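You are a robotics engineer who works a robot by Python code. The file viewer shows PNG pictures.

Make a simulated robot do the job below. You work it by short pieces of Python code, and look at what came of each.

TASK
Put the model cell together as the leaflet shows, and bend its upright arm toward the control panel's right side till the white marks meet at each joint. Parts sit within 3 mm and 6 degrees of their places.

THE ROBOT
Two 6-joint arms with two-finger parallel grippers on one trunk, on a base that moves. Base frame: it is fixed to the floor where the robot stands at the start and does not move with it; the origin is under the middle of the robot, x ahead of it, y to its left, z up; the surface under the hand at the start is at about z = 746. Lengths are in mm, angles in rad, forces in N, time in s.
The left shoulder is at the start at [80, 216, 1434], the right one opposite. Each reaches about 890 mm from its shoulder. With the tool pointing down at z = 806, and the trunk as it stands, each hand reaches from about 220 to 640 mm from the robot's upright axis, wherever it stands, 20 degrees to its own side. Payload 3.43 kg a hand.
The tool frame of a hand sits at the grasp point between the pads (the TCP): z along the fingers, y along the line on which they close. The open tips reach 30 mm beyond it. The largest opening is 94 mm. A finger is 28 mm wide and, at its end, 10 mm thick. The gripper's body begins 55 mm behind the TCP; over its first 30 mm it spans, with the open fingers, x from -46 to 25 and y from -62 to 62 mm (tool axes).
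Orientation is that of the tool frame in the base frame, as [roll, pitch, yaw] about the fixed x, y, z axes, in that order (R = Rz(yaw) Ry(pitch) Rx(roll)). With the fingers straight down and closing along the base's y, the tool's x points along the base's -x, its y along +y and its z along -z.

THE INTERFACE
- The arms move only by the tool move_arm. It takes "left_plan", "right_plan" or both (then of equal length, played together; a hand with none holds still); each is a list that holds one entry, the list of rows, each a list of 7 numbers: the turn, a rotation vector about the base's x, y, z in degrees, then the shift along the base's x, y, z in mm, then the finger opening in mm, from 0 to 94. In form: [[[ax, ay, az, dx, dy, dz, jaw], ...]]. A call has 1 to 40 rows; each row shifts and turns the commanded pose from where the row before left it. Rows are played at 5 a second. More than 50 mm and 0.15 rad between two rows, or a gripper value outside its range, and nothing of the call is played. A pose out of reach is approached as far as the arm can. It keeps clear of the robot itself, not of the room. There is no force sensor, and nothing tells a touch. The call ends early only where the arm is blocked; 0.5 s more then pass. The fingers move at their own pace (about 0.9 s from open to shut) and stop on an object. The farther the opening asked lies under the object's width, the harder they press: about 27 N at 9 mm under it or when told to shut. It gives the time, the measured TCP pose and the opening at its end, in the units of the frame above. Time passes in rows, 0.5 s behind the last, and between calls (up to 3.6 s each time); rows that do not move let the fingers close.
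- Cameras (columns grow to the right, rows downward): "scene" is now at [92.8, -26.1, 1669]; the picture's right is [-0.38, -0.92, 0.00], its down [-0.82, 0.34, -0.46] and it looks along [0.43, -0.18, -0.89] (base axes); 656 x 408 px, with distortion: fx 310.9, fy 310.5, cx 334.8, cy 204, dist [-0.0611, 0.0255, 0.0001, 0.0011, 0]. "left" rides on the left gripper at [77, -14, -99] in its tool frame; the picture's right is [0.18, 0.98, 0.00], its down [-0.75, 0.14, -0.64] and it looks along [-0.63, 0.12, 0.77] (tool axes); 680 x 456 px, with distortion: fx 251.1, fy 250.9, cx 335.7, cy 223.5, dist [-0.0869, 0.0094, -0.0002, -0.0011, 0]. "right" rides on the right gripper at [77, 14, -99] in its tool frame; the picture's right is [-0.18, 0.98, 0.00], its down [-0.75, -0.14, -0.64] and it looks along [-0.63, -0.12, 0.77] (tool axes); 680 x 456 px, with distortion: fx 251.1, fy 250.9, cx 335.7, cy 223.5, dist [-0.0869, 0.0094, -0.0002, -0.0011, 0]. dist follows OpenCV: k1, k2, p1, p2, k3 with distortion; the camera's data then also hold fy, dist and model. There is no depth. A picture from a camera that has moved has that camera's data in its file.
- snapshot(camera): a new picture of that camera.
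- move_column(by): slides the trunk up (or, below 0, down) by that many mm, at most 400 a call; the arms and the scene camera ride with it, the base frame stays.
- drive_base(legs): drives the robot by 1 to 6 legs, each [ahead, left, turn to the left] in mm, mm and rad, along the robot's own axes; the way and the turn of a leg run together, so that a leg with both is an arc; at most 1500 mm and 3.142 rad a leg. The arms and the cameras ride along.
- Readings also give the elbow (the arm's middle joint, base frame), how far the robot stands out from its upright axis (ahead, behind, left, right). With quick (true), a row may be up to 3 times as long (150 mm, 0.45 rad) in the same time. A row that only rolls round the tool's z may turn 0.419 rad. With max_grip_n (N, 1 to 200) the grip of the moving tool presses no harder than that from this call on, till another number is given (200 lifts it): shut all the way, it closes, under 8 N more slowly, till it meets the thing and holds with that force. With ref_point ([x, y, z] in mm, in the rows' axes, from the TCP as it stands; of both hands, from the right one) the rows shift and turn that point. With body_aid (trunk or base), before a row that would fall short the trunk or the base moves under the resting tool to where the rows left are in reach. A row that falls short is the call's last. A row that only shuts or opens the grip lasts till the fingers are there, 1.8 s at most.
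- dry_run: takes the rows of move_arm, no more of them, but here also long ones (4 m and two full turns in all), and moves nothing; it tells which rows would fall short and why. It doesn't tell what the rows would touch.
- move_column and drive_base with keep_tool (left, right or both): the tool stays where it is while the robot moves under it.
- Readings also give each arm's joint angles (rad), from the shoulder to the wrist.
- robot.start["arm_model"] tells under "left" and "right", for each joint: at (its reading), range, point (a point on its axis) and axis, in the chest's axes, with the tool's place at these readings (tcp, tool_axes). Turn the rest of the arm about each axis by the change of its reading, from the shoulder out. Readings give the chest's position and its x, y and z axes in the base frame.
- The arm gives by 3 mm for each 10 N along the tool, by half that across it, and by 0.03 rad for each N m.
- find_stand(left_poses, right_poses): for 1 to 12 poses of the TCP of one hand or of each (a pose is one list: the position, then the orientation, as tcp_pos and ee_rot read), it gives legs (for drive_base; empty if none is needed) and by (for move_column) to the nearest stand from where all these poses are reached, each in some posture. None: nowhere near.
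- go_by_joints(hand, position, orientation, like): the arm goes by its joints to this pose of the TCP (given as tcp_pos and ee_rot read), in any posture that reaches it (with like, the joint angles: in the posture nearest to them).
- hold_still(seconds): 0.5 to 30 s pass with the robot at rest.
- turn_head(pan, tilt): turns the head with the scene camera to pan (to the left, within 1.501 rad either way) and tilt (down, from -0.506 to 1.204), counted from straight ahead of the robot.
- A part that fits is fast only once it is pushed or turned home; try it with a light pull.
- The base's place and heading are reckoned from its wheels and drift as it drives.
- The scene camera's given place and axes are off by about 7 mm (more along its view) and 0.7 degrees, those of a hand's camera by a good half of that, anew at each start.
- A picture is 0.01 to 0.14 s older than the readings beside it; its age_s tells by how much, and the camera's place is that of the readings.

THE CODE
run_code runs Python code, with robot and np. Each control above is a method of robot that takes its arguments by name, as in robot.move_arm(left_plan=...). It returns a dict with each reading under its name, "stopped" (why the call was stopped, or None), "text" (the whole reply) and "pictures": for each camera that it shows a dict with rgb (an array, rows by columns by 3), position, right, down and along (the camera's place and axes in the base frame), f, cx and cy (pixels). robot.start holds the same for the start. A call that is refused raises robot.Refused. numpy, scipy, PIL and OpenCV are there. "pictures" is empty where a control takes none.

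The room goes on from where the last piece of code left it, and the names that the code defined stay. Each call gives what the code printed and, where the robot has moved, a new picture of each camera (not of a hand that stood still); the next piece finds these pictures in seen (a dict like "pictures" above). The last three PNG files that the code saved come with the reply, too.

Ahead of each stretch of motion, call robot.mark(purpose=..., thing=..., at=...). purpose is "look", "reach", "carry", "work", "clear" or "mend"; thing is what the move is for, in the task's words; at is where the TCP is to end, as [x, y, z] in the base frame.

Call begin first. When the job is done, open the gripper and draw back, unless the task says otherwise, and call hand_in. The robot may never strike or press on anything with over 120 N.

Request:
begin()

```text
The code runs in /workdir/runs/start0.
time_s: 0.0
left_tcp_pos: [528.8, 60.6, 1000.0]
left_ee_rot: [3.141, 0.0, 3.14]
left_finger_gap: 94.0
left_joint angles: [-0.332, 0.379, 0.0, 1.607, 0.0, -1.986, 0.332]
left_elbow: [239.5, 161.7, 1112.5]
right_tcp_pos: [497.7, -400.4, 999.3]
right_ee_rot: [-3.14, 0.0, -3.142]
right_finger_gap: 94.3
right_joint angles: [0.414, 0.332, 0.0, 1.679, 0.0, -2.011, -0.414]
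right_elbow: [221.8, -277.9, 1101.4]
trunk travel left (down, up): [-765.0, 75.0]
robot x, y, heading: [0.4, -0.1, 0.001]
stands out: [578.0, 332.0, 304.0, 461.0]
chest position: [0.0, 0.1, 1433.8]
chest axes: [[1.0, 0.0, -0.0002], [0.0, 1.0, 0.0001], [0.0002, -0.0001, 1.0]]
head pan, tilt: [-0.394, 1.091]
at 0 s; pictures: scene, right, left
```

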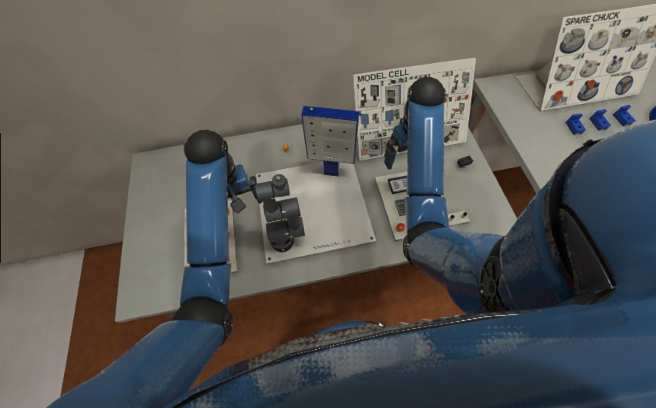

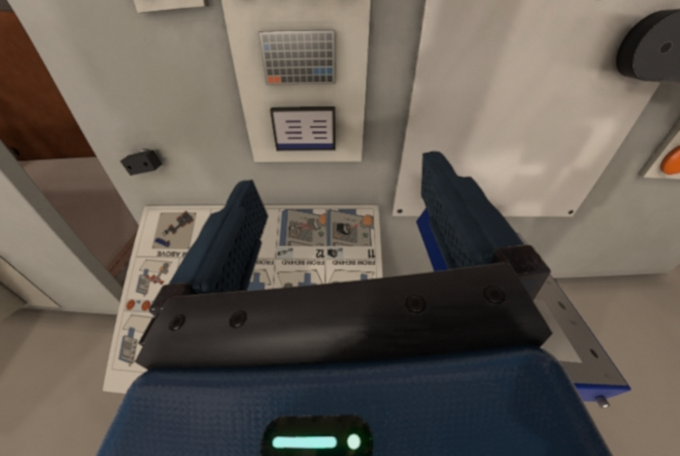

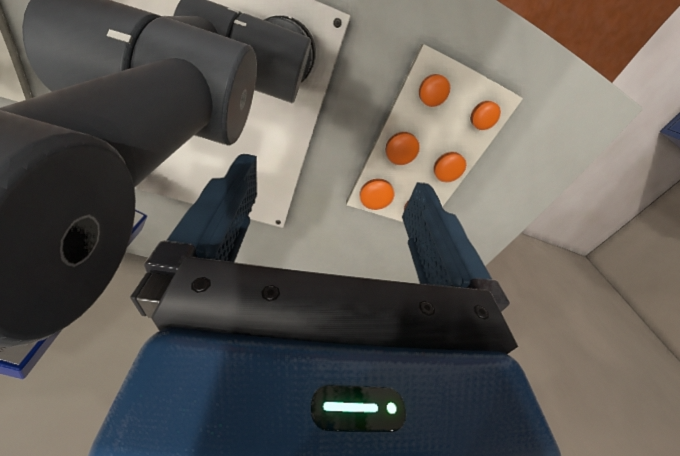

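```python
from PIL import Image
import cv2, json
print(robot.start.keys())
for k,v in robot.start.items():
    if k not in('pictures',): print(k, v)
P=robot.start['pictures']
for c in P:
    print(c,{k:v for k,v in P[c].items() if k!='rgb'})
def crop(rgb,box,s,name):
    im=Image.fromarray(rgb).crop(box)
    im=im.resize((int(im.width*s),int(im.height*s)),Image.LANCZOS); im.save(name)
crop(P['scene']['rgb'],(340,45,490,175),7,'a.png')
crop(P['scene']['rgb'],(170,90,490,280),4,'b.png')
```

```text
dict_keys(['stopped', 'text', 'time_s', 'left_tcp_pos', 'left_ee_rot', 'left_finger_gap', 'left_joint angles', 'left_elbow', 'right_tcp_pos', 'right_ee_rot', 'right_finger_gap', 'right_joint angles', 'right_elbow', 'trunk travel left (down, up)', 'robot x, y, heading', 'stands out', 'chest position', 'chest axes', 'head pan, tilt', 'pictures', 'arm_model'])
stopped None
text time_s: 0.0
left_tcp_pos: [528.8, 60.6, 1000.0]
left_ee_rot: [3.141, 0.0, 3.14]
left_finger_gap: 94.0
left_joint angles: [-0.332, 0.379, 0.0, 1.607, 0.0, -1.986, 0.332]
left_elbow: [239.5, 161.7, 1112.5]
right_tcp_pos: [497.7, -400.4, 999.3]
right_ee_rot: [-3.14, 0.0, -3.142]
right_finger_gap: 94.3
right_joint angles: [0.414, 0.332, 0.0, 1.679, 0.0, -2.011, -0.414]
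right_elbow: [221.8, -277.9, 1101.4]
trunk travel left (down, up): [-765.0, 75.0]
robot x, y, heading: [0.4, -0.1, 0.001]
stands out: [578.0, 332.0, 304.0, 461.0]
chest position: [0.0, 0.1, 1433.8]
chest axes: [[1.0, 0.0, -0.0002], [0.0, 1.0, 0.0001], [0.0002, -0.0001, 1.0]]
head pan, tilt: [-0.394, 1.091]
time_s 0.0
left_tcp_pos [528.8, 60.6, 1000.0]
left_ee_rot [3.141, 0.0, 3.14]
left_finger_gap 94.0
left_joint angles [-0.332, 0.379, 0.0, 1.607, 0.0, -1.986, 0.332]
left_elbow [239.5, 161.7, 1112.5]
right_tcp_pos [497.7, -400.4, 999.3]
right_ee_rot [-3.14, 0.0, -3.142]
right_finger_gap 94.3
right_joint angles [0.414, 0.332, 0.0, 1.679, 0.0, -2.011, -0.414]
right_elbow [221.8, -277.9, 1101.4]
trunk travel left (down, up) [-765.0, 75.0]
robot x, y, heading [0.4, -0.1, 0.001]
stands out [578.0, 332.0, 304.0, 461.0]
chest position [0.0, 0.1, 1433.8]
chest axes [[1.0, 0.0, -0.0002], [0.0, 1.0, 0.0001], [0.0002, -0.0001, 1.0]]
head pan, tilt [-0.394, 1.091]
arm_model {'left': {'at': [-0.33179, 0.37891, 0.0, 1.60762, 0.0, -1.98653, 0.33179], 'range': [[-1.8675, 1.8675], [-1.15192, 2.16421], [0.0, 0.0], [0.03491, 2.56563], [-2.86234, 2.86234], [-2.00713, 2.00713], [-3.00197, 3.00197]], 'point': [[79.6, 215.7, 102.1], [79.7, 215.7, 0.2], [117.7, 202.6, -100.8], [239.0, 160.8, -322.8], [341.0, 125.7, -315.6], [527.8, 61.4, -228.3], [527.8, 61.4, -298.3]], 'axis': [[-0.0002, 0.0001, 1.0], [-0.3257, -0.9455, 0.0], [0.0, 0.0, 0.0], [-0.3257, -0.9455, 0.0], [-0.8648, 0.2979, -0.4041], [-0.3257, -0.9455, -0.0001], [-0.0002, 0.0, 1.0]], 'slides': [False, False, False, False, False, False, False], 'tcp': [527.8, 61.4, -433.3], 'tool_axes': [[-1.0, 0.0, -0.0002], [0.0, 1.0, 0.0], [0.0002, 0.0, -1.0]]}, 'right': {'at': [0.41417, 0.33179, 0.0, 1.67901, 0.0, -2.0101, -0.41417], 'range': [[-1.8675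, 1.8675], [-1.15192, 2.16421], [0.0, 0.0], [0.03491, 2.56563], [-2.86234, 2.86234], [-2.00713, 2.00713], [-3.00197, 3.00197]], 'point': [[79.6, -215.5, 102.1], [79.7, -215.5, 0.2], [112.1, -229.8, -102.5], [219.8, -277.1, -330.3], [318.4, -320.5, -320.5], [497.3, -399.1, -228.5], [497.3, -399.1, -298.5]], 'axis': [[0.0002, -0.0001, -1.0], [-0.4024, -0.9155, 0.0], [0.0, 0.0, 0.0], [-0.4024, -0.9155, 0.0], [0.8282, -0.3641, 0.4261], [-0.4024, -0.9155, 0.0], [0.0008, -0.0004, -1.0]], 'slides': [False, False, False, False, False, False, False], 'tcp': [497.4, -399.2, -433.5], 'tool_axes': [[-1.0, 0.0, -0.0008], [0.0, 1.0, -0.0004], [0.0008, -0.0004, -1.0]]}}
scene {'position': array([  92.8,  -26.1, 1669. ]), 'right': array([-0.3844, -0.9232,  0.    ]), 'down': array([-0.8188,  0.341 , -0.4619]), 'along': array([ 0.4264, -0.1776, -0.8869]), 'f': 310.9, 'cx': 334.8, 'cy': 204.0, 'fy': 310.5, 'dist': array([-0.0611,  0.0255,  0.0001,  0.0011,  0.    ]), 'model': 'radial', 'age_s': 0.089}
right {'position': array([ 420.8, -383. , 1099. ]), 'right': array([1.859e-01, 9.826e-01, 2.000e-04]), 'down': array([ 0.7527, -0.1426,  0.6428]), 'along': array([ 0.6317, -0.1194, -0.7661]), 'f': 251.1, 'cx': 335.7, 'cy': 223.5, 'fy': 250.9, 'dist': array([-0.0869,  0.0094, -0.0002, -0.0011,  0.    ]), 'model': 'radial', 'age_s': 0.11}
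left {'position': array([ 452.2,   47.4, 1099. ]), 'right': array([-1.844e-01,  9.828e-01,  1.000e-04]), 'down': array([0.7542, 0.1415, 0.6412]), 'along': array([ 0.6302,  0.1183, -0.7673]), 'f': 251.1, 'cx': 335.7, 'cy': 223.5, 'fy': 250.9, 'dist': array([-0.0869,  0.0094, -0.0002, -0.0011,  0.    ]), 'model': 'radial', 'age_s': 0.117}
at 0 s; pictures: a.png, b.png
```

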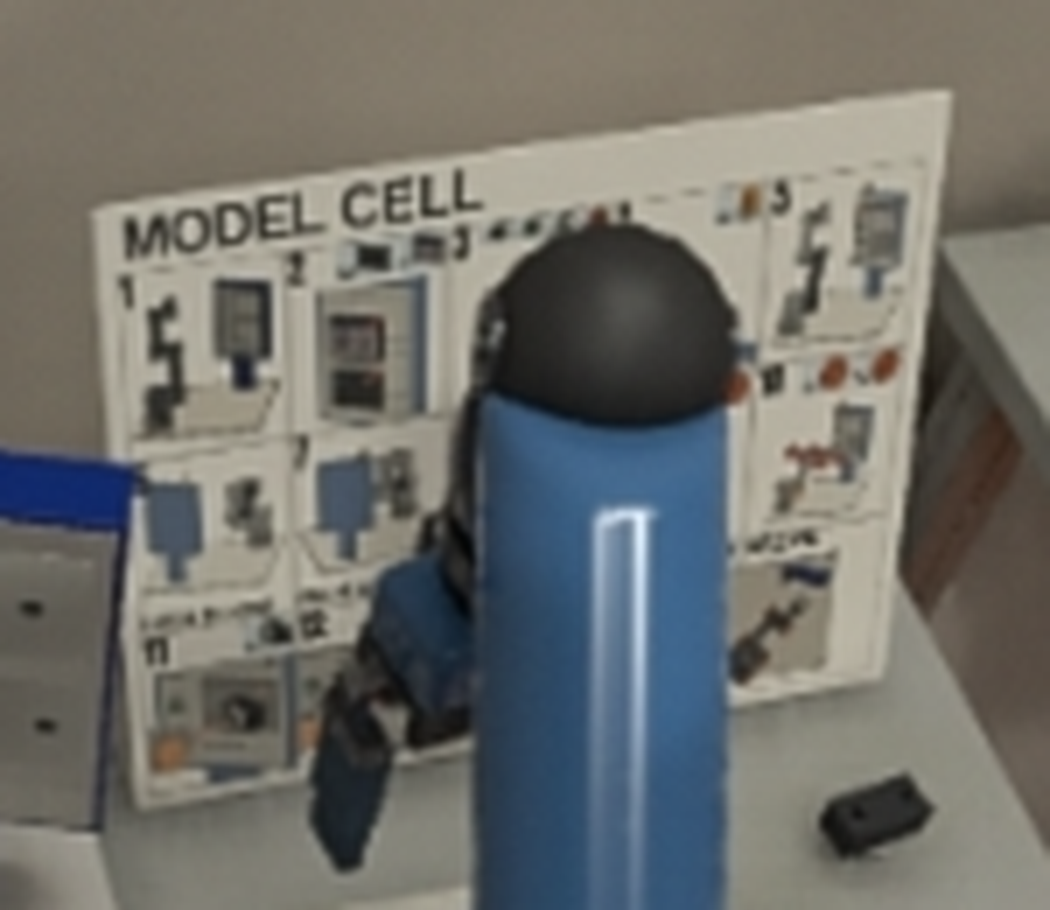

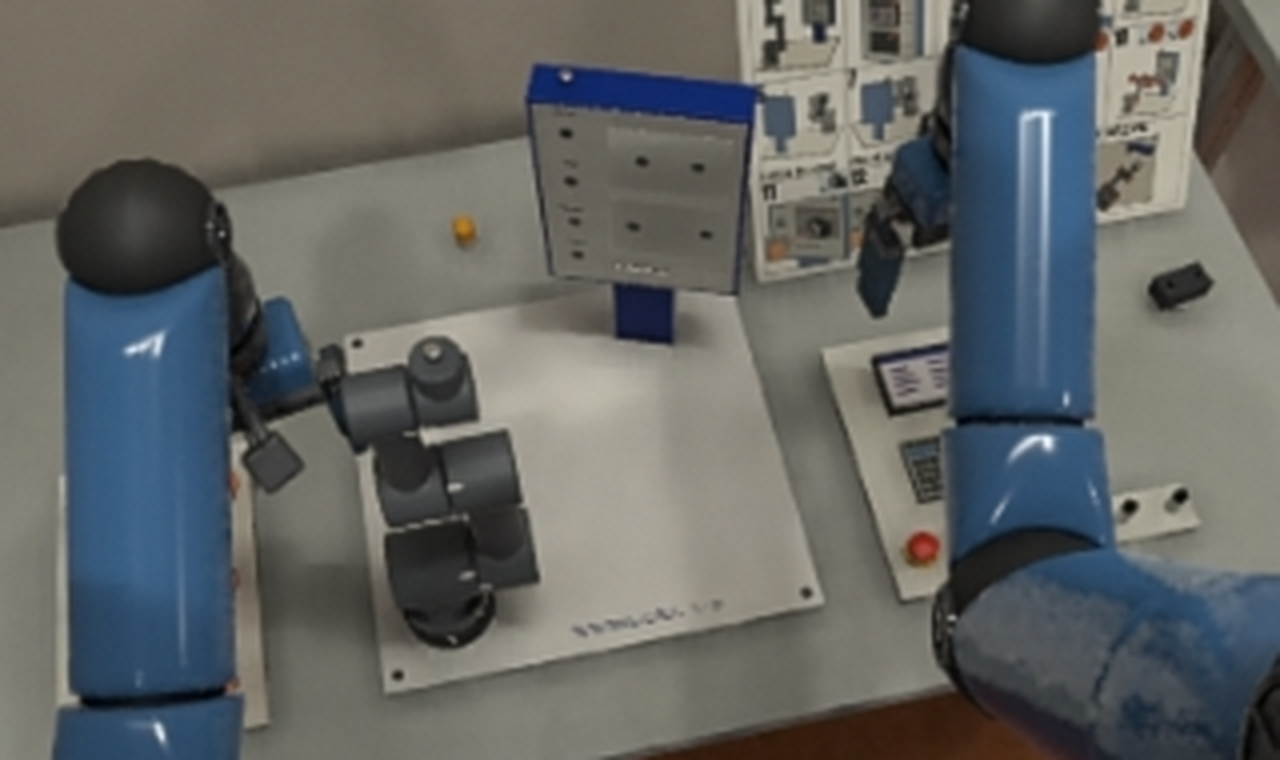

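```python
from scipy.spatial.transform import Rotation as Rot
np.set_printoptions(precision=1,suppress=True,linewidth=160)
def K(p): return np.array([[p['f'],0,p['cx']],[0,p['fy'],p['cy']],[0,0,1.]])
def Rc(p):
    M=np.array([p['right'],p['down'],p['along']]).T
    u,s,vt=np.linalg.svd(M); return u@vt
def ray(p,uv):
    n=cv2.undistortPointsIter(np.array([[uv]],float),K(p),np.array(p['dist']),None,None,(3,100,1e-9))[0,0]
    d=Rc(p)@np.array([n[0],n[1],1]); return np.array(p['position'],float),d/np.linalg.norm(d)
def onz(p,uv,z):
    o,d=ray(p,uv); return o+d*(z-o[2])/d[2]
def onplane(p,uv,p0,n):
    o,d=ray(p,uv); return o+d*((np.array(p0)-o)@n)/(d@n)
def proj(p,X):
    X=np.atleast_2d(np.array(X,float)); c=(X-p['position'])@Rc(p)
    return cv2.projectPoints(c,np.zeros(3),np.zeros(3),K(p),np.array(p['dist']))[0][:,0]
def tri(*obs):
    A=np.zeros((3,3));b=np.zeros(3);rs=[]
    for p,uv in obs:
        o,d=ray(p,uv);M=np.eye(3)-np.outer(d,d);A+=M;b+=M@o;rs.append((M,o))
    X=np.linalg.solve(A,b); return X,np.array([np.linalg.norm(M@(X-o)) for M,o in rs])
S0,R0,L0=P['scene'],P['right'],P['left']
print('leaflet bl',onz(S0,(360,160),746),onz(R0,(381,206),746))
print('leaflet br',onz(S0,(466,142),746),onz(R0,(144,206),746))
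print('leaflet tr',tri((S0,(475.5,58)),(R0,(104,391))))
print('plate',[onz(S0,u,750) for u in [(266.5,263),(375.5,241),(354,164),(256,175)]])
print('plate holes',tri((S0,(259,176)),(R0,(570,212)),(L0,(278,222))))
print('plate holes',tri((S0,(269.5,259)),(L0,(337,23))))
print('panel top', tri((S0,(311.5,109)),(R0,(604,402))))
print('yellow',onz(S0,(286,148),755))
print('black',onz(S0,(465,161),755),onz(R0,(141,161),755))
print('red',onz(S0,(400.5,227),760))
print('screen',onz(R0,(303,129),760),'kbd',onz(R0,(298,57),760))
print('caps',[onz(L0,u,760) for u in [(434,90),(486,115),(402,148),(450,166),(377,194)]])
print('arm top',tri((S0,(278,177.5)),))if 0 else None
crop(R0['rgb'],(90,0,400,400),3,'a.png')
crop(L0['rgb'],(0,0,360,380),3,'b.png')
crop(S0['rgb'],(520,0,656,150),6,'c.png')
```

```text
leaflet bl [ 667.5 -364.2  746. ] [ 687.4 -353.2  746. ]
leaflet br [ 590.3 -770.8  746. ] [ 606.1 -772.9  746. ]
leaflet tr (array([ 734.6, -783.3, 1009.9]), array([6.5, 6.5]))
plate [array([427.3,  60.2, 750. ]), array([ 364.3, -277.7,  750. ]), array([ 657.3, -335.6,  750. ]), array([747.8,   1.8, 750. ])]
plate holes (array([747.3,  -4.6, 755.6]), array([9.8, 7.8, 4. ]))
plate holes (array([449. ,  49.7, 715.4]), array([1., 1.]))
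panel top (array([ 680. , -204.9, 1056.6]), array([4.9, 4.9]))
yellow [ 815.6 -132.8  755. ]
black [ 513.4 -710.4  755. ] [ 523.7 -709.8  755. ]
red [ 373.2 -369.3  760. ]
screen [ 528.  -448.2  760. ] kbd [ 443.8 -431.7  760. ]
caps [array([493.6, 180.6, 760. ]), array([506.8, 263.1, 760. ]), array([575.6, 166.6, 760. ]), array([587.8, 248.2, 760. ]), array([657.6, 153.5, 760. ])]
at 0 s; pictures: a.png, b.png, c.png
```

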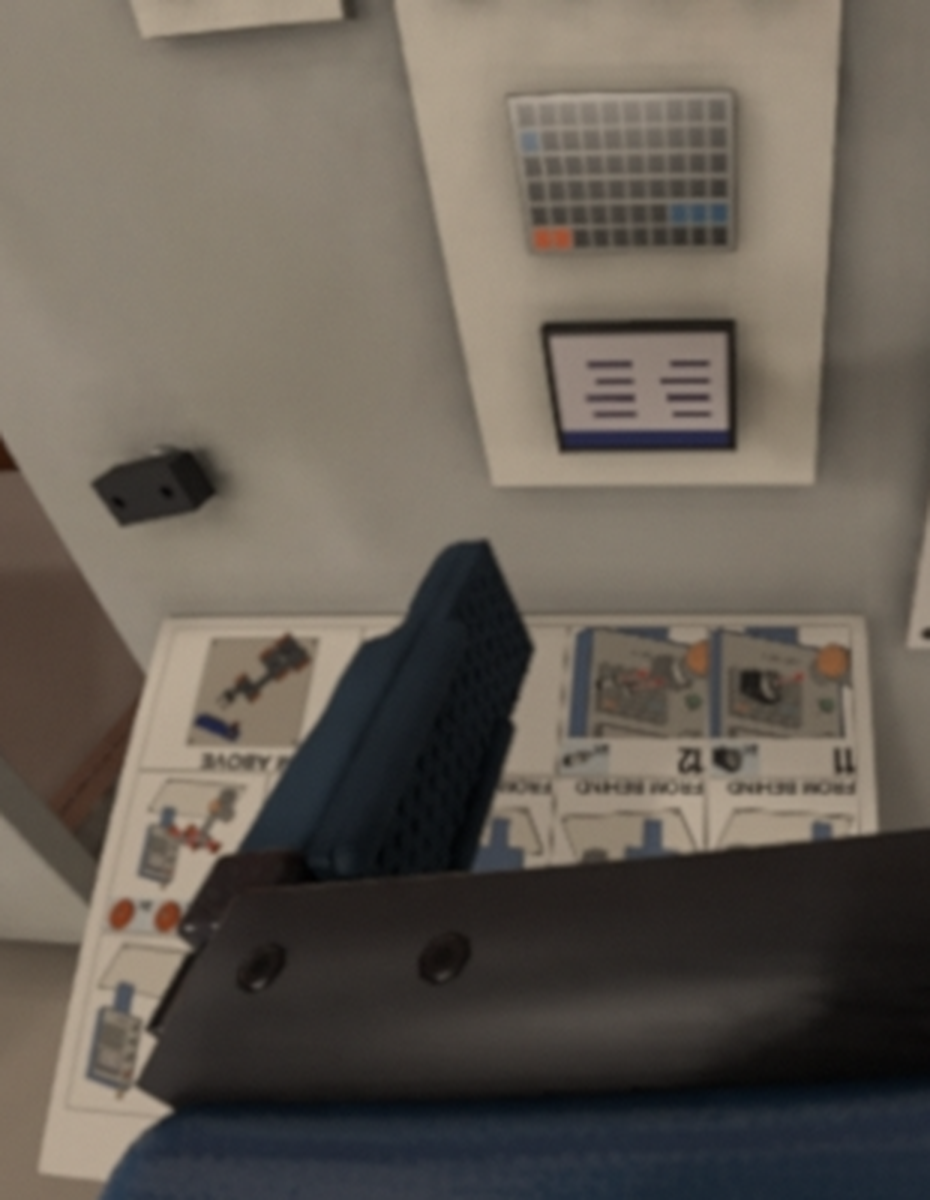

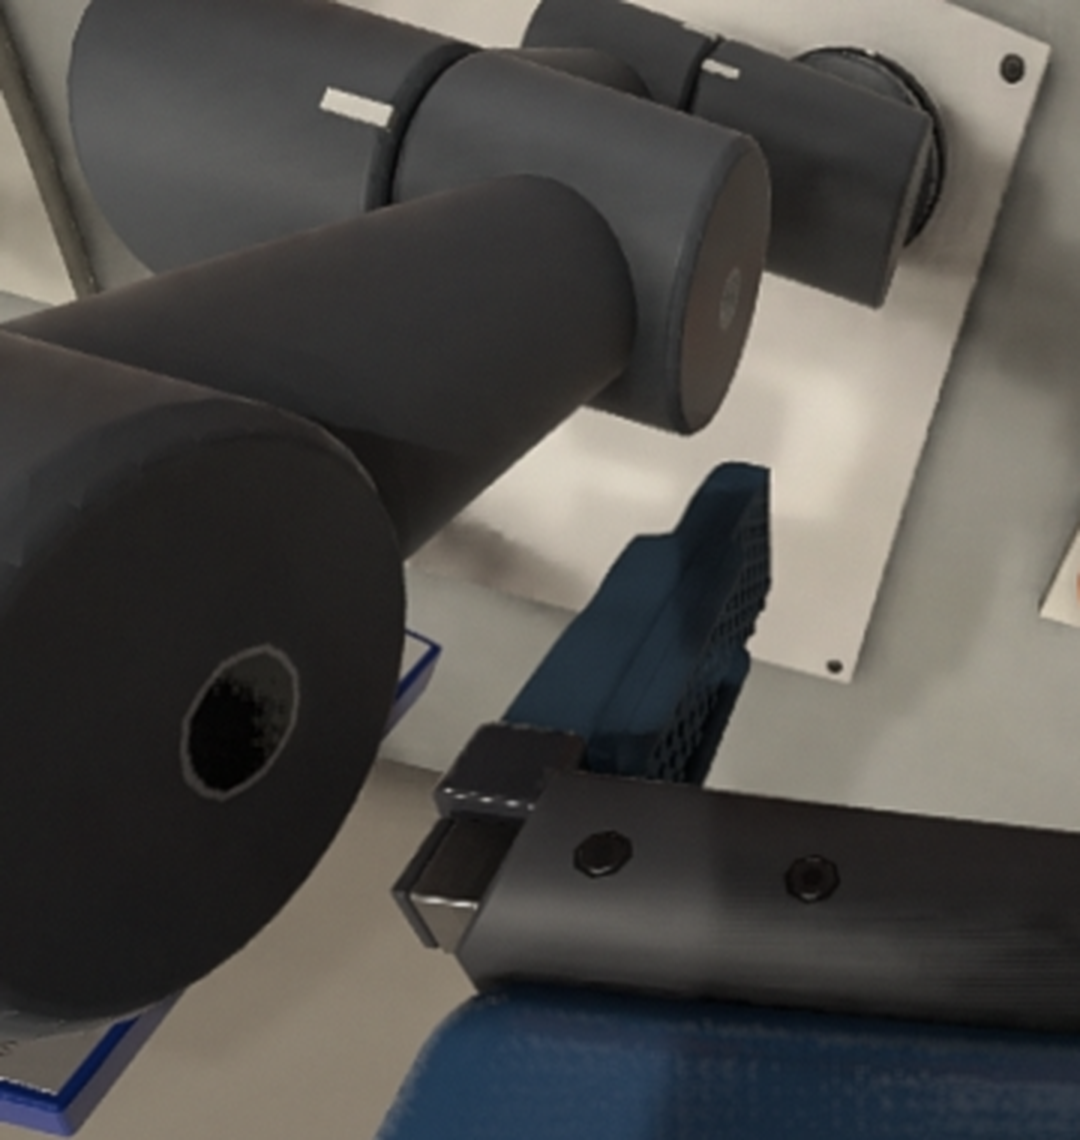

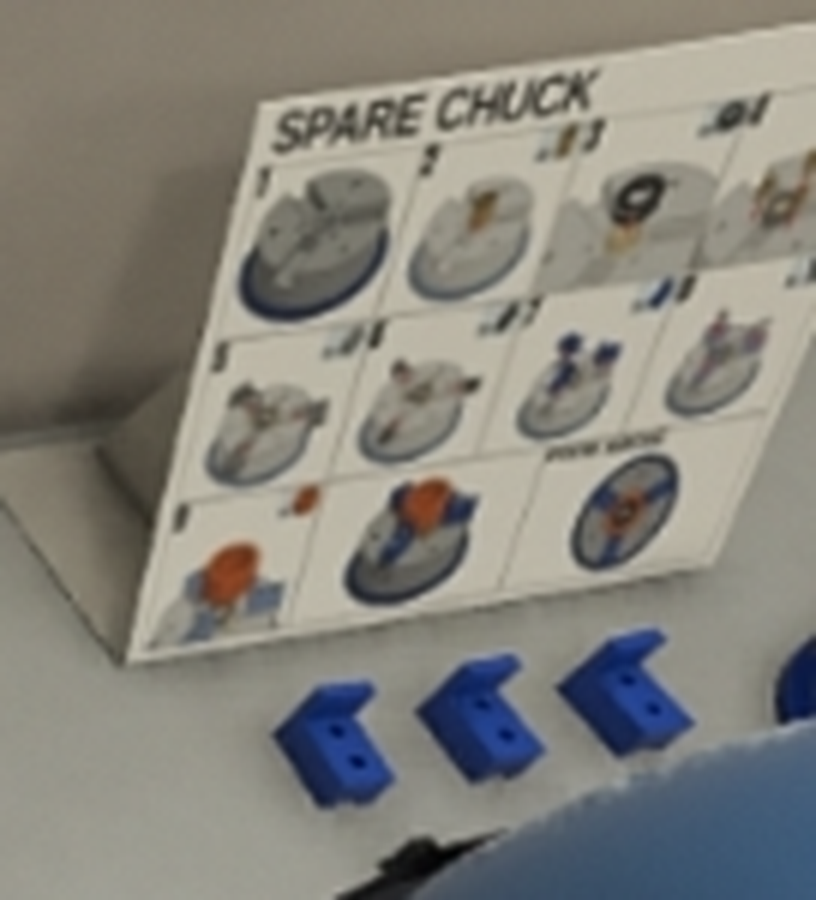

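```python
from scipy.spatial.transform import Slerp
ST={'last':robot.start}
def rpy(r): return Rot.from_euler('xyz',r).as_matrix()
def pose(h,r=None):
    r=r or ST['last']; return np.array(r[h+'_tcp_pos'],float),rpy(r[h+'_ee_rot'])
def gap(h): return ST['last'][h+'_finger_gap']
def unit(v): v=np.array(v,float); return v/np.linalg.norm(v)
def frame(z,x=None,y=None):
    z=unit(z)
    if y is not None:
        y=np.array(y,float); y=unit(y-z*(y@z)); x=np.cross(y,z)
    else:
        x=np.array(x,float); x=unit(x-z*(x@z)); y=np.cross(z,x)
    return np.array([x,y,z]).T
def Rax(a,deg): return Rot.from_rotvec(unit(a)*np.radians(deg)).as_matrix()
JAW={'left':94.,'right':94.}
def mkrows(h,wps,start=None,jaw0=None):
    # wps: (pos,R,jaw,step_mm)
    p,R=start or pose(h); j=JAW[h] if jaw0 is None else jaw0; rows=[]
    for w in wps:
        p1=p if w[0] is None else np.array(w[0],float); R1=R if w[1] is None else w[1]
        j1=j if len(w)<3 or w[2] is None else w[2]; step=w[3] if len(w)>3 else 40
        rv=Rot.from_matrix(R1@R.T).as_rotvec()
        n=max(1,int(np.ceil(np.linalg.norm(p1-p)/step-1e-6)),int(np.ceil(np.linalg.norm(rv)/0.135)))
        for i in range(n):
            rows.append([*map(float,np.degrees(rv/n)),*map(float,(p1-p)/n),float(np.clip(j+(j1-j)*(i+1)/n,0,94))])
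        p,R,j=p1,R1,j1
    return rows
def show(r):
    for h in('left','right'):
        print(h,np.array(r[h+'_tcp_pos']),r[h+'_ee_rot'],'gap',r[h+'_finger_gap'],'q',r[h+'_joint angles'])
    print('t',r['time_s'],'stopped',r['stopped'],'base',r['robot x, y, heading'],'chest',r['chest position'])
def play(h,rows,**kw):
    r=None
    for i in range(0,len(rows),40):
        r=robot.move_arm(**{h+'_plan':[rows[i:i+40]]},**kw); ST['last']=r; JAW[h]=rows[i:i+40][-1][6]
        if r['stopped']: print('STOPPED',r['stopped']); break
    return r
def go(h,wps,**kw):
    r=play(h,mkrows(h,wps),**kw); p,R=pose(h)
    print(h,'at',p,'gap',gap(h),'q',r[h+'_joint angles'],'t',r['time_s']); return r
def dry(h,wps,**k):
    r=robot.dry_run(**{h+'_plan':[mkrows(h,wps,**k)]}); print(r['text']); return r
def snap(c):
    return robot.snapshot(camera=c)['pictures'][c]
Rdown=frame([0,0,-1],x=[-1,0,0])
Rlook=Rax([0,0,1],-11)@Rax([0,1,0],-50)@Rdown@Rax([0,0,1],-8)
print(Rlook.round(2).tolist())
Ccam=np.array([482,-534,990.]); plook=Ccam-Rlook@np.array([77,14,-99.]); print(plook)
dry('right',[(plook,Rlook,94)])
```

```text
[[-0.65, 0.1, 0.75], [-0.02, 0.99, -0.15], [-0.76, -0.11, -0.64]]
[ 605.2 -561.2  986.3]
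every row is in reach
at 0 s; pictures: scene
```

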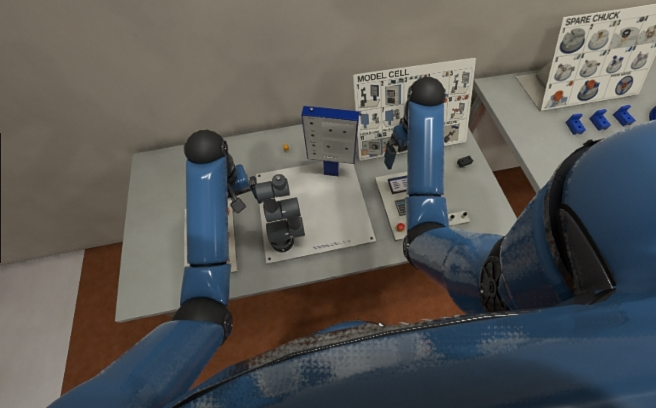

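```python
robot.mark(purpose='look',thing='leaflet',at=plook.tolist())
r=go('right',[(plook,Rlook,94)])
R1=snap('right'); S1=snap('scene')
Image.fromarray(R1['rgb'][::-1,::-1]).resize((1700,1140),Image.LANCZOS).save('a.png')
crop(S1['rgb'],(290,90,490,260),6,'b.png')
```

```text
right at [ 604.6 -560.2  985.8] gap 94.3 q [0.703, 0.377, 0.0, 1.337, 0.475, -0.967, -0.77] t 2.0
at 2 s; pictures: scene, right, a.png, b.png
```

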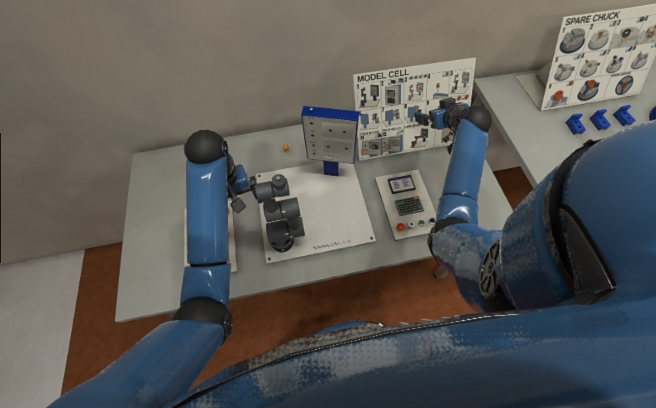

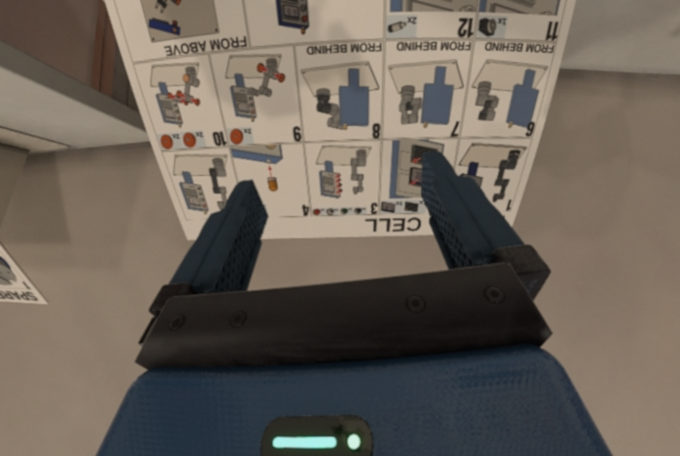

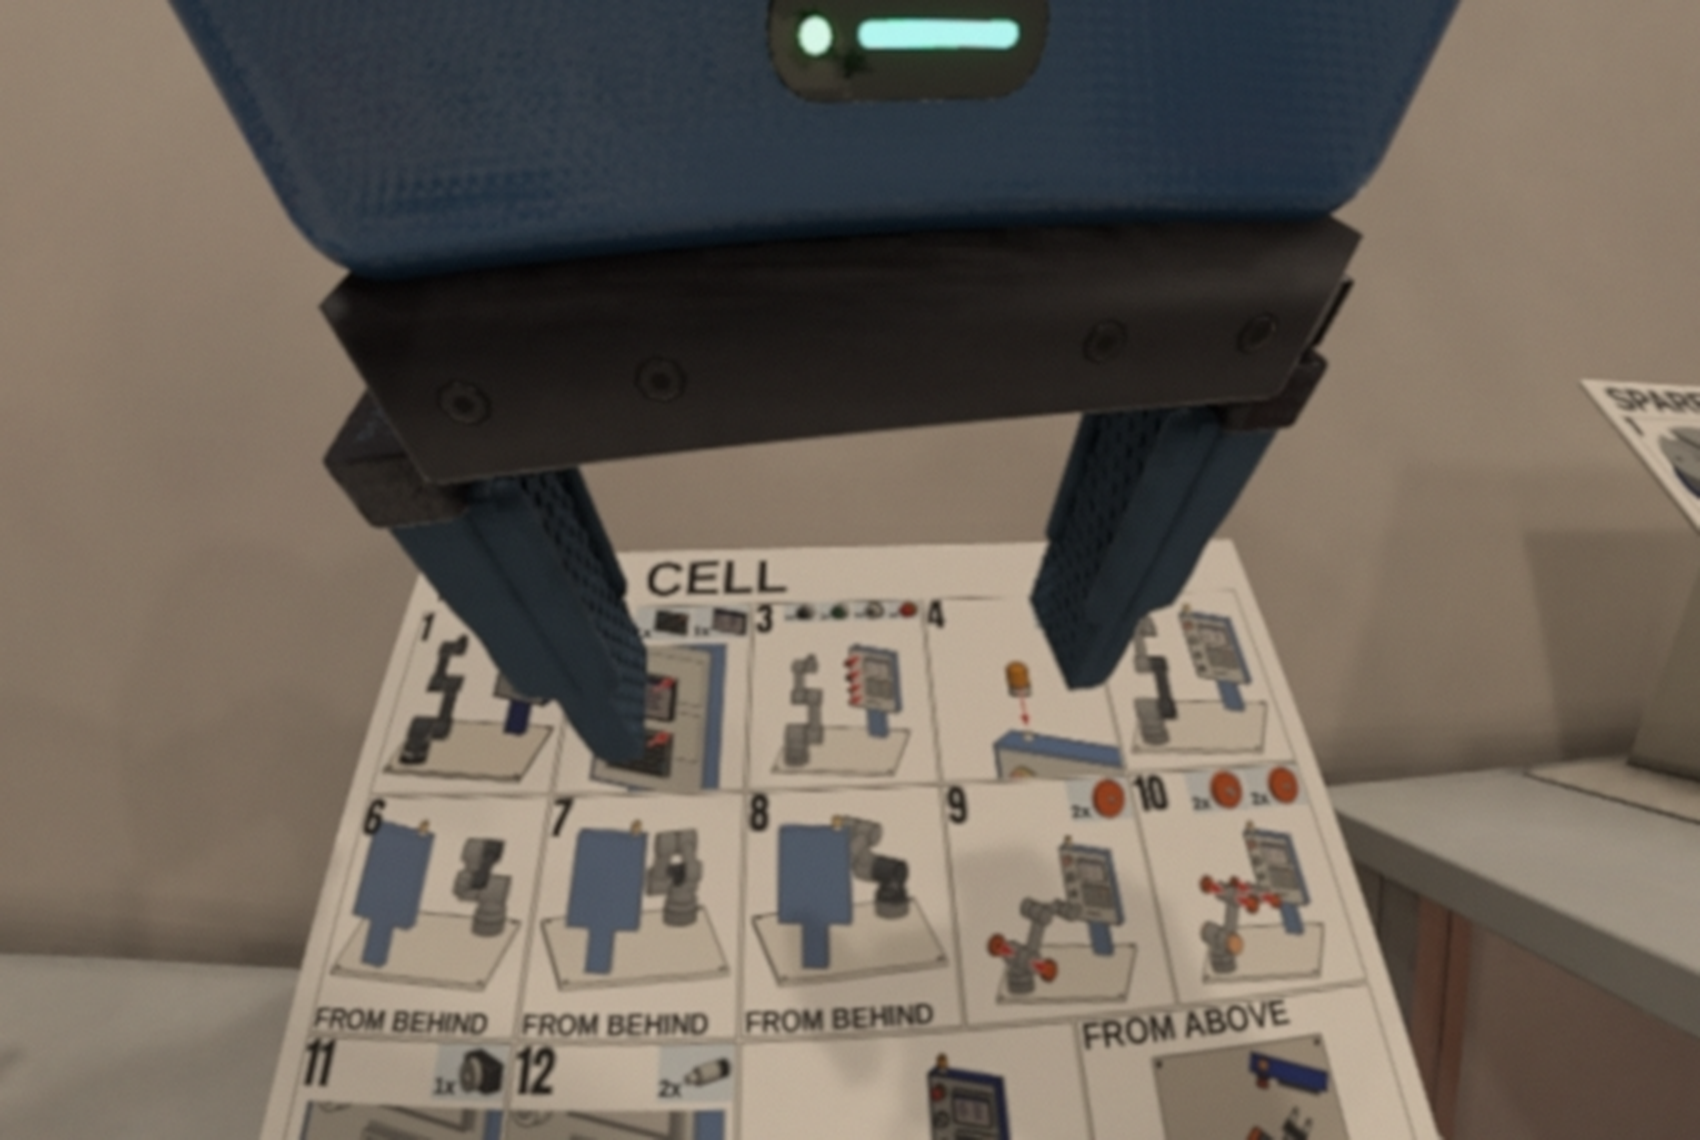

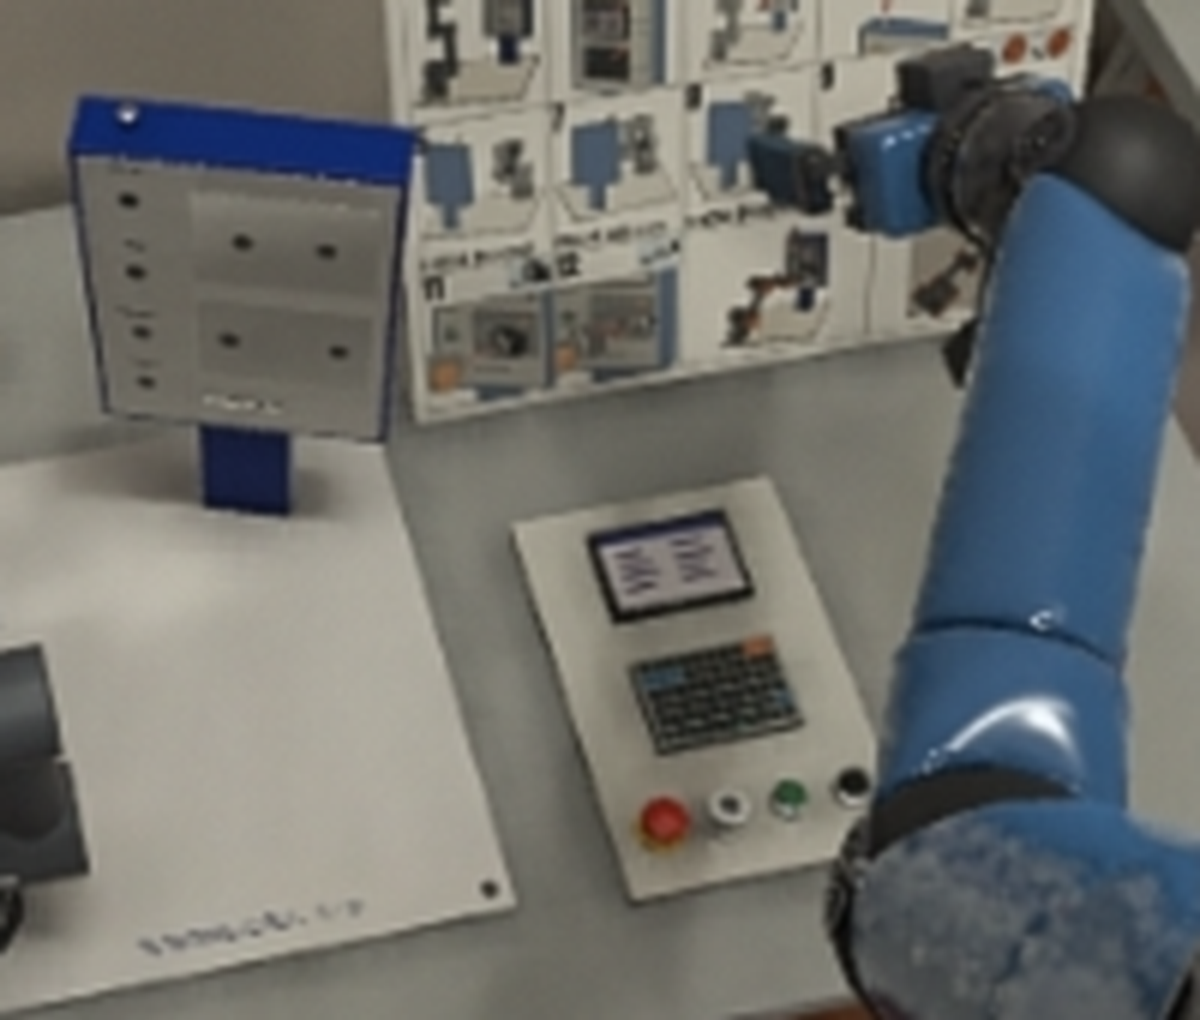

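```python
def snapavg(c,n=6):
    ps=[snap(c) for i in range(n)]; p=dict(ps[-1]); p['rgb']=np.mean([q['rgb'].astype(float) for q in ps],0).round().astype(np.uint8); p['rgbf']=np.mean([q['rgb'].astype(np.float32) for q in ps],0); return p
R1=snapavg('right'); S1=snapavg('scene')
def ortho(p,O,ex,ey,w,h,s,name=None,gain=1.0,sharp=0):
    u,v=np.meshgrid(np.arange(int(w*s))/s,np.arange(int(h*s))/s)
    X=np.array(O,float)+u[...,None]*np.array(ex)+v[...,None]*np.array(ey)
    c=(X-p['position'])@Rc(p); x=c[...,0]/c[...,2]; y=c[...,1]/c[...,2]; k1,k2,p1,p2,k3=p['dist']; r2=x*x+y*y
    f=1+k1*r2+k2*r2*r2; xd=x*f+2*p1*x*y+p2*(r2+2*x*x); yd=y*f+p1*(r2+2*y*y)+2*p2*x*y
    src=p.get('rgbf',p['rgb'].astype(np.float32))
    if sharp: src=src+sharp*(src-cv2.GaussianBlur(src,(0,0),1.2))
    im=cv2.remap(src,(xd*p['f']+p['cx']).astype(np.float32),(yd*p['fy']+p['cy']).astype(np.float32),cv2.INTER_CUBIC)
    im=np.clip(im*gain,0,255).astype(np.uint8)
    if name: Image.fromarray(im).save(name)
    return im
tr,_=tri((R1,(187,240)),(R0,(104,391)));print(tr,_)
bl=onz(R0,(381,206),746);br=onz(R0,(144,206),746)
lex=unit(br-bl); ley=unit(br-tr); ley=unit(ley-lex*(ley@lex)); LO=tr-lex*427; print(lex.round(3).tolist(),ley.round(3).tolist(),np.linalg.norm(br-tr))
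ortho(R1,LO,lex,ley,430,240,4,'a.png',1.3,1.0)
ortho(R1,LO+lex*150+ley*25,lex,ley,130,100,10,'b.png',1.3,1.0)
ortho(R0,LO+ley*190,lex,ley,430,115,4,'c.png',1.4,1.0);
```

```text
[ 758.4 -801.8 1004.8] [0.5 0.5]
[-0.19, -0.982, 0.0] [-0.504, 0.098, -0.858] 301.62810200235305
at 2 s; pictures: a.png, b.png, c.png
```

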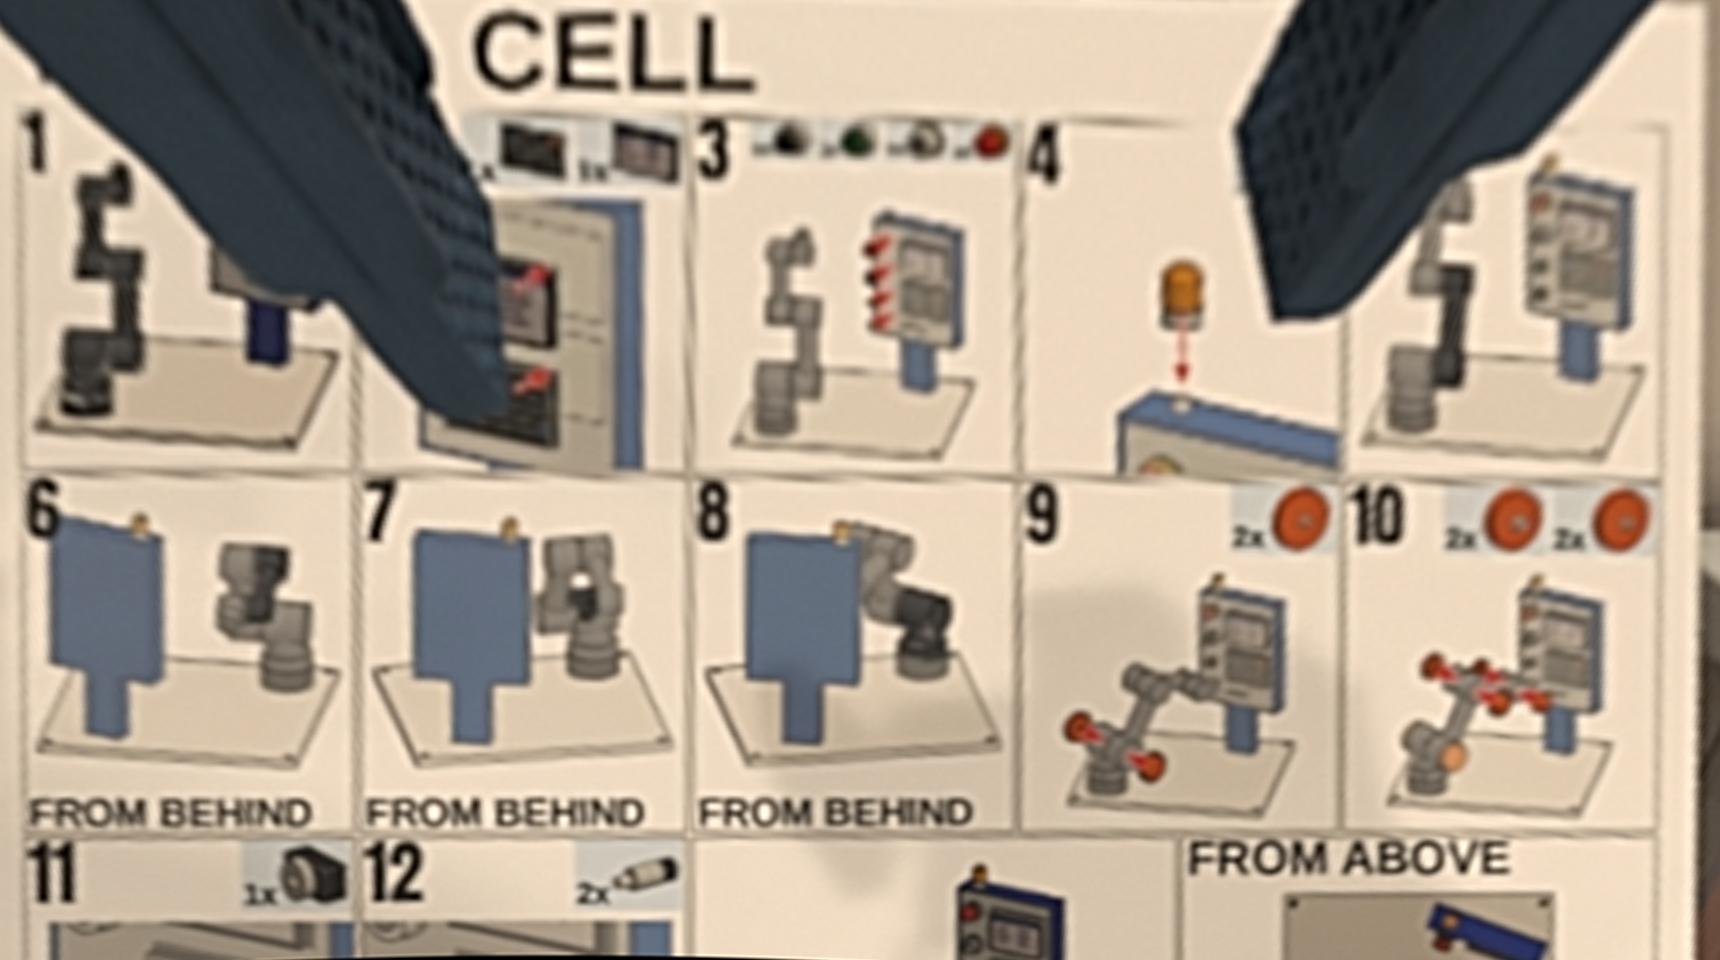

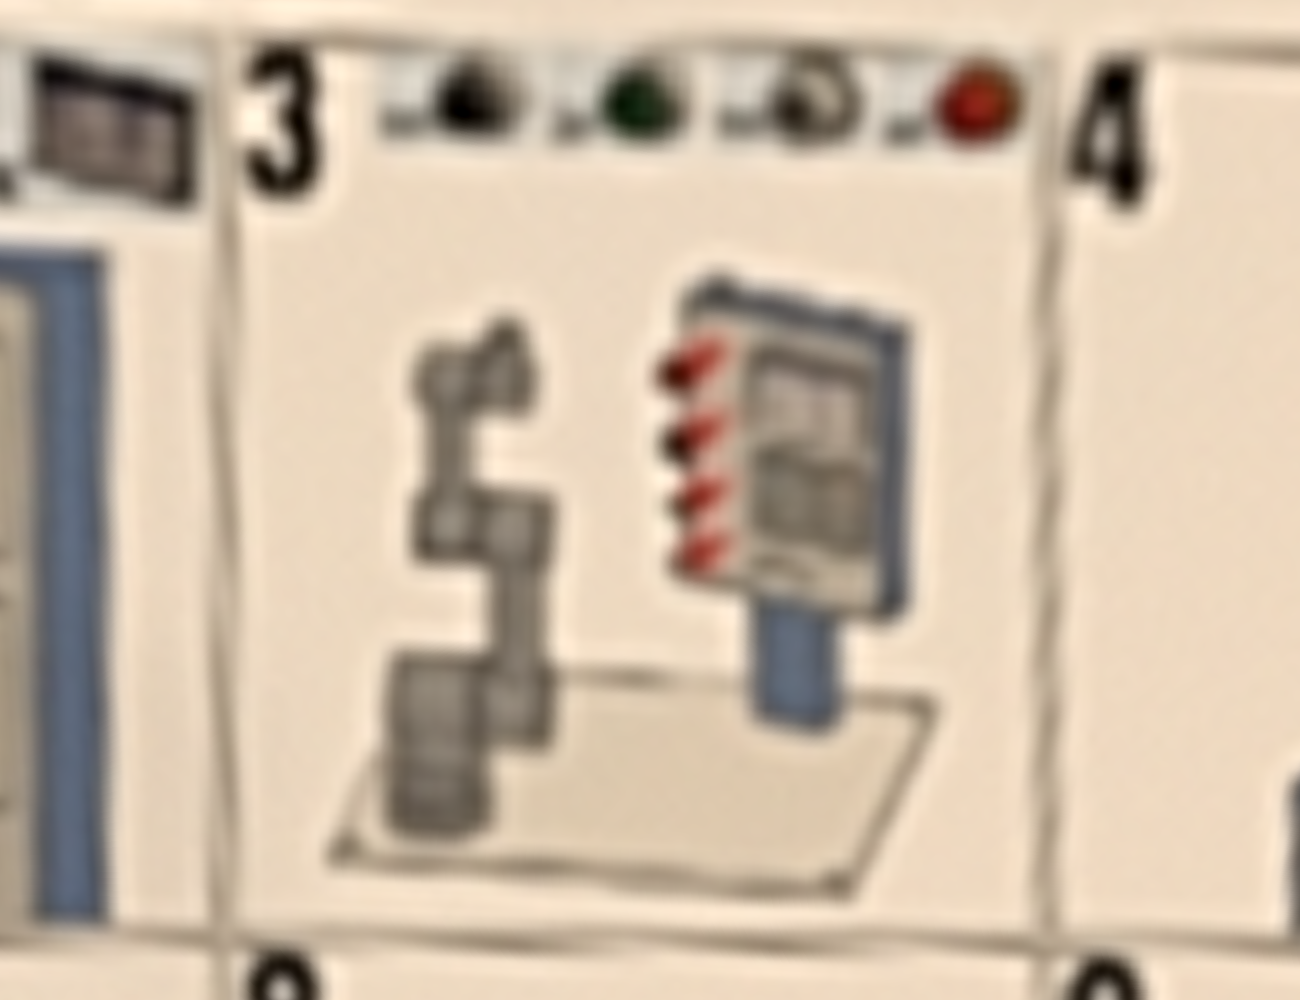

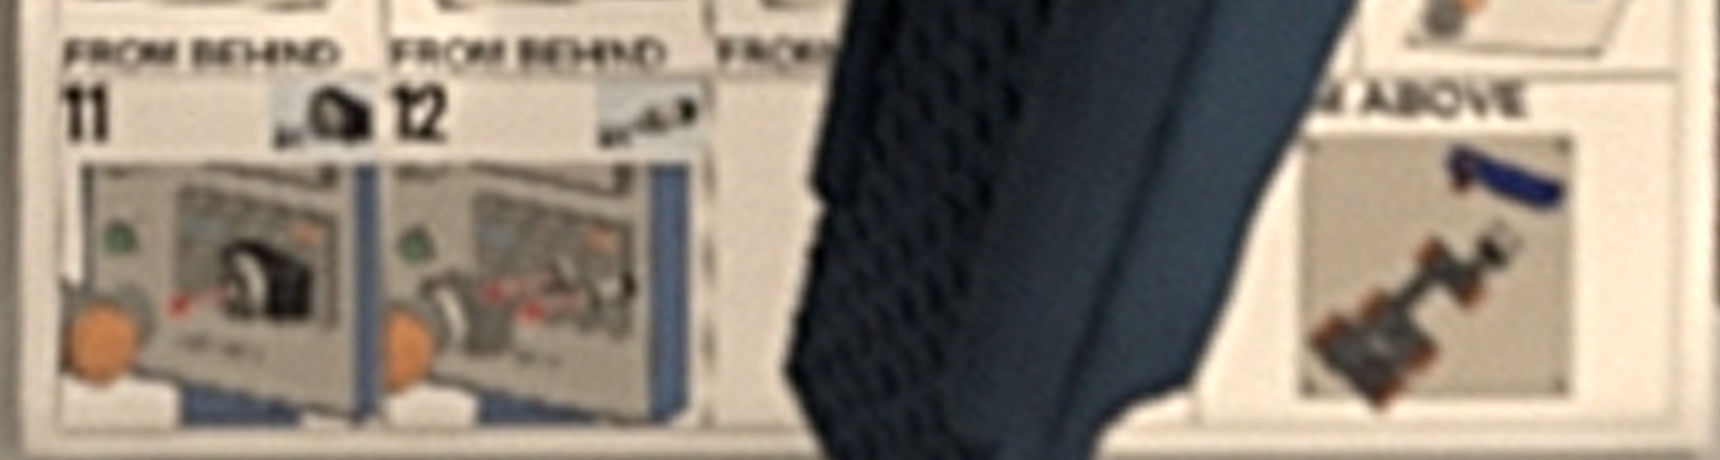

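```python
ln=np.cross(ley,lex); ln*=np.sign(ln[2]); print(ln)
tgt=LO+lex*215+ley*245
Rl2=Rax([0,0,1],-11)@Rax([0,1,0],-46)@Rdown@Rax([0,0,1],-8)
C2=tgt+ln*178+np.array([0,0,5]); p2=C2-Rl2@np.array([77,14,-99.]); print(p2)
for s in(-1,1):
    for sx in (-1,1):
        tip=p2+Rl2@np.array([14*sx,s*57,30]); print('tip clearance',(tip-LO)@ln)
print('body clearance',[(p2+Rl2@np.array([-46,s*62,-55])-LO)@ln for s in(-1,1)])
dry('right',[(p2,Rl2,94)])
robot.mark(purpose='look',thing='leaflet',at=p2.tolist())
r=go('right',[(p2,Rl2,94)])
R2=snapavg('right'); S2=snapavg('scene')
ortho(R2,LO+ley*195,lex,ley,220,110,8,'a.png',1.3,1.0)
ortho(R2,LO+ley*195+lex*170,lex,ley,250,110,7,'b.png',1.3,1.0)
ortho(R2,LO,lex,ley,430,300,4,'c.png',1.3,1.0);
```

```text
[-0.8  0.2  0.5]
[ 647.8 -567.7  878.5]
tip clearance 32.31119909440957
tip clearance 38.59050222627439
tip clearance 35.84227709200583
tip clearance 42.12158022387065
body clearance [np.float64(107.77310805712462), np.float64(111.61392973872051)]
every row is in reach
right at [ 649.  -567.2  879. ] gap 94.3 q [0.651, 0.646, 0.0, 0.569, 0.653, -0.56, -1.045] t 3.3
at 3 s; pictures: scene, right, a.png, b.png, c.png
```

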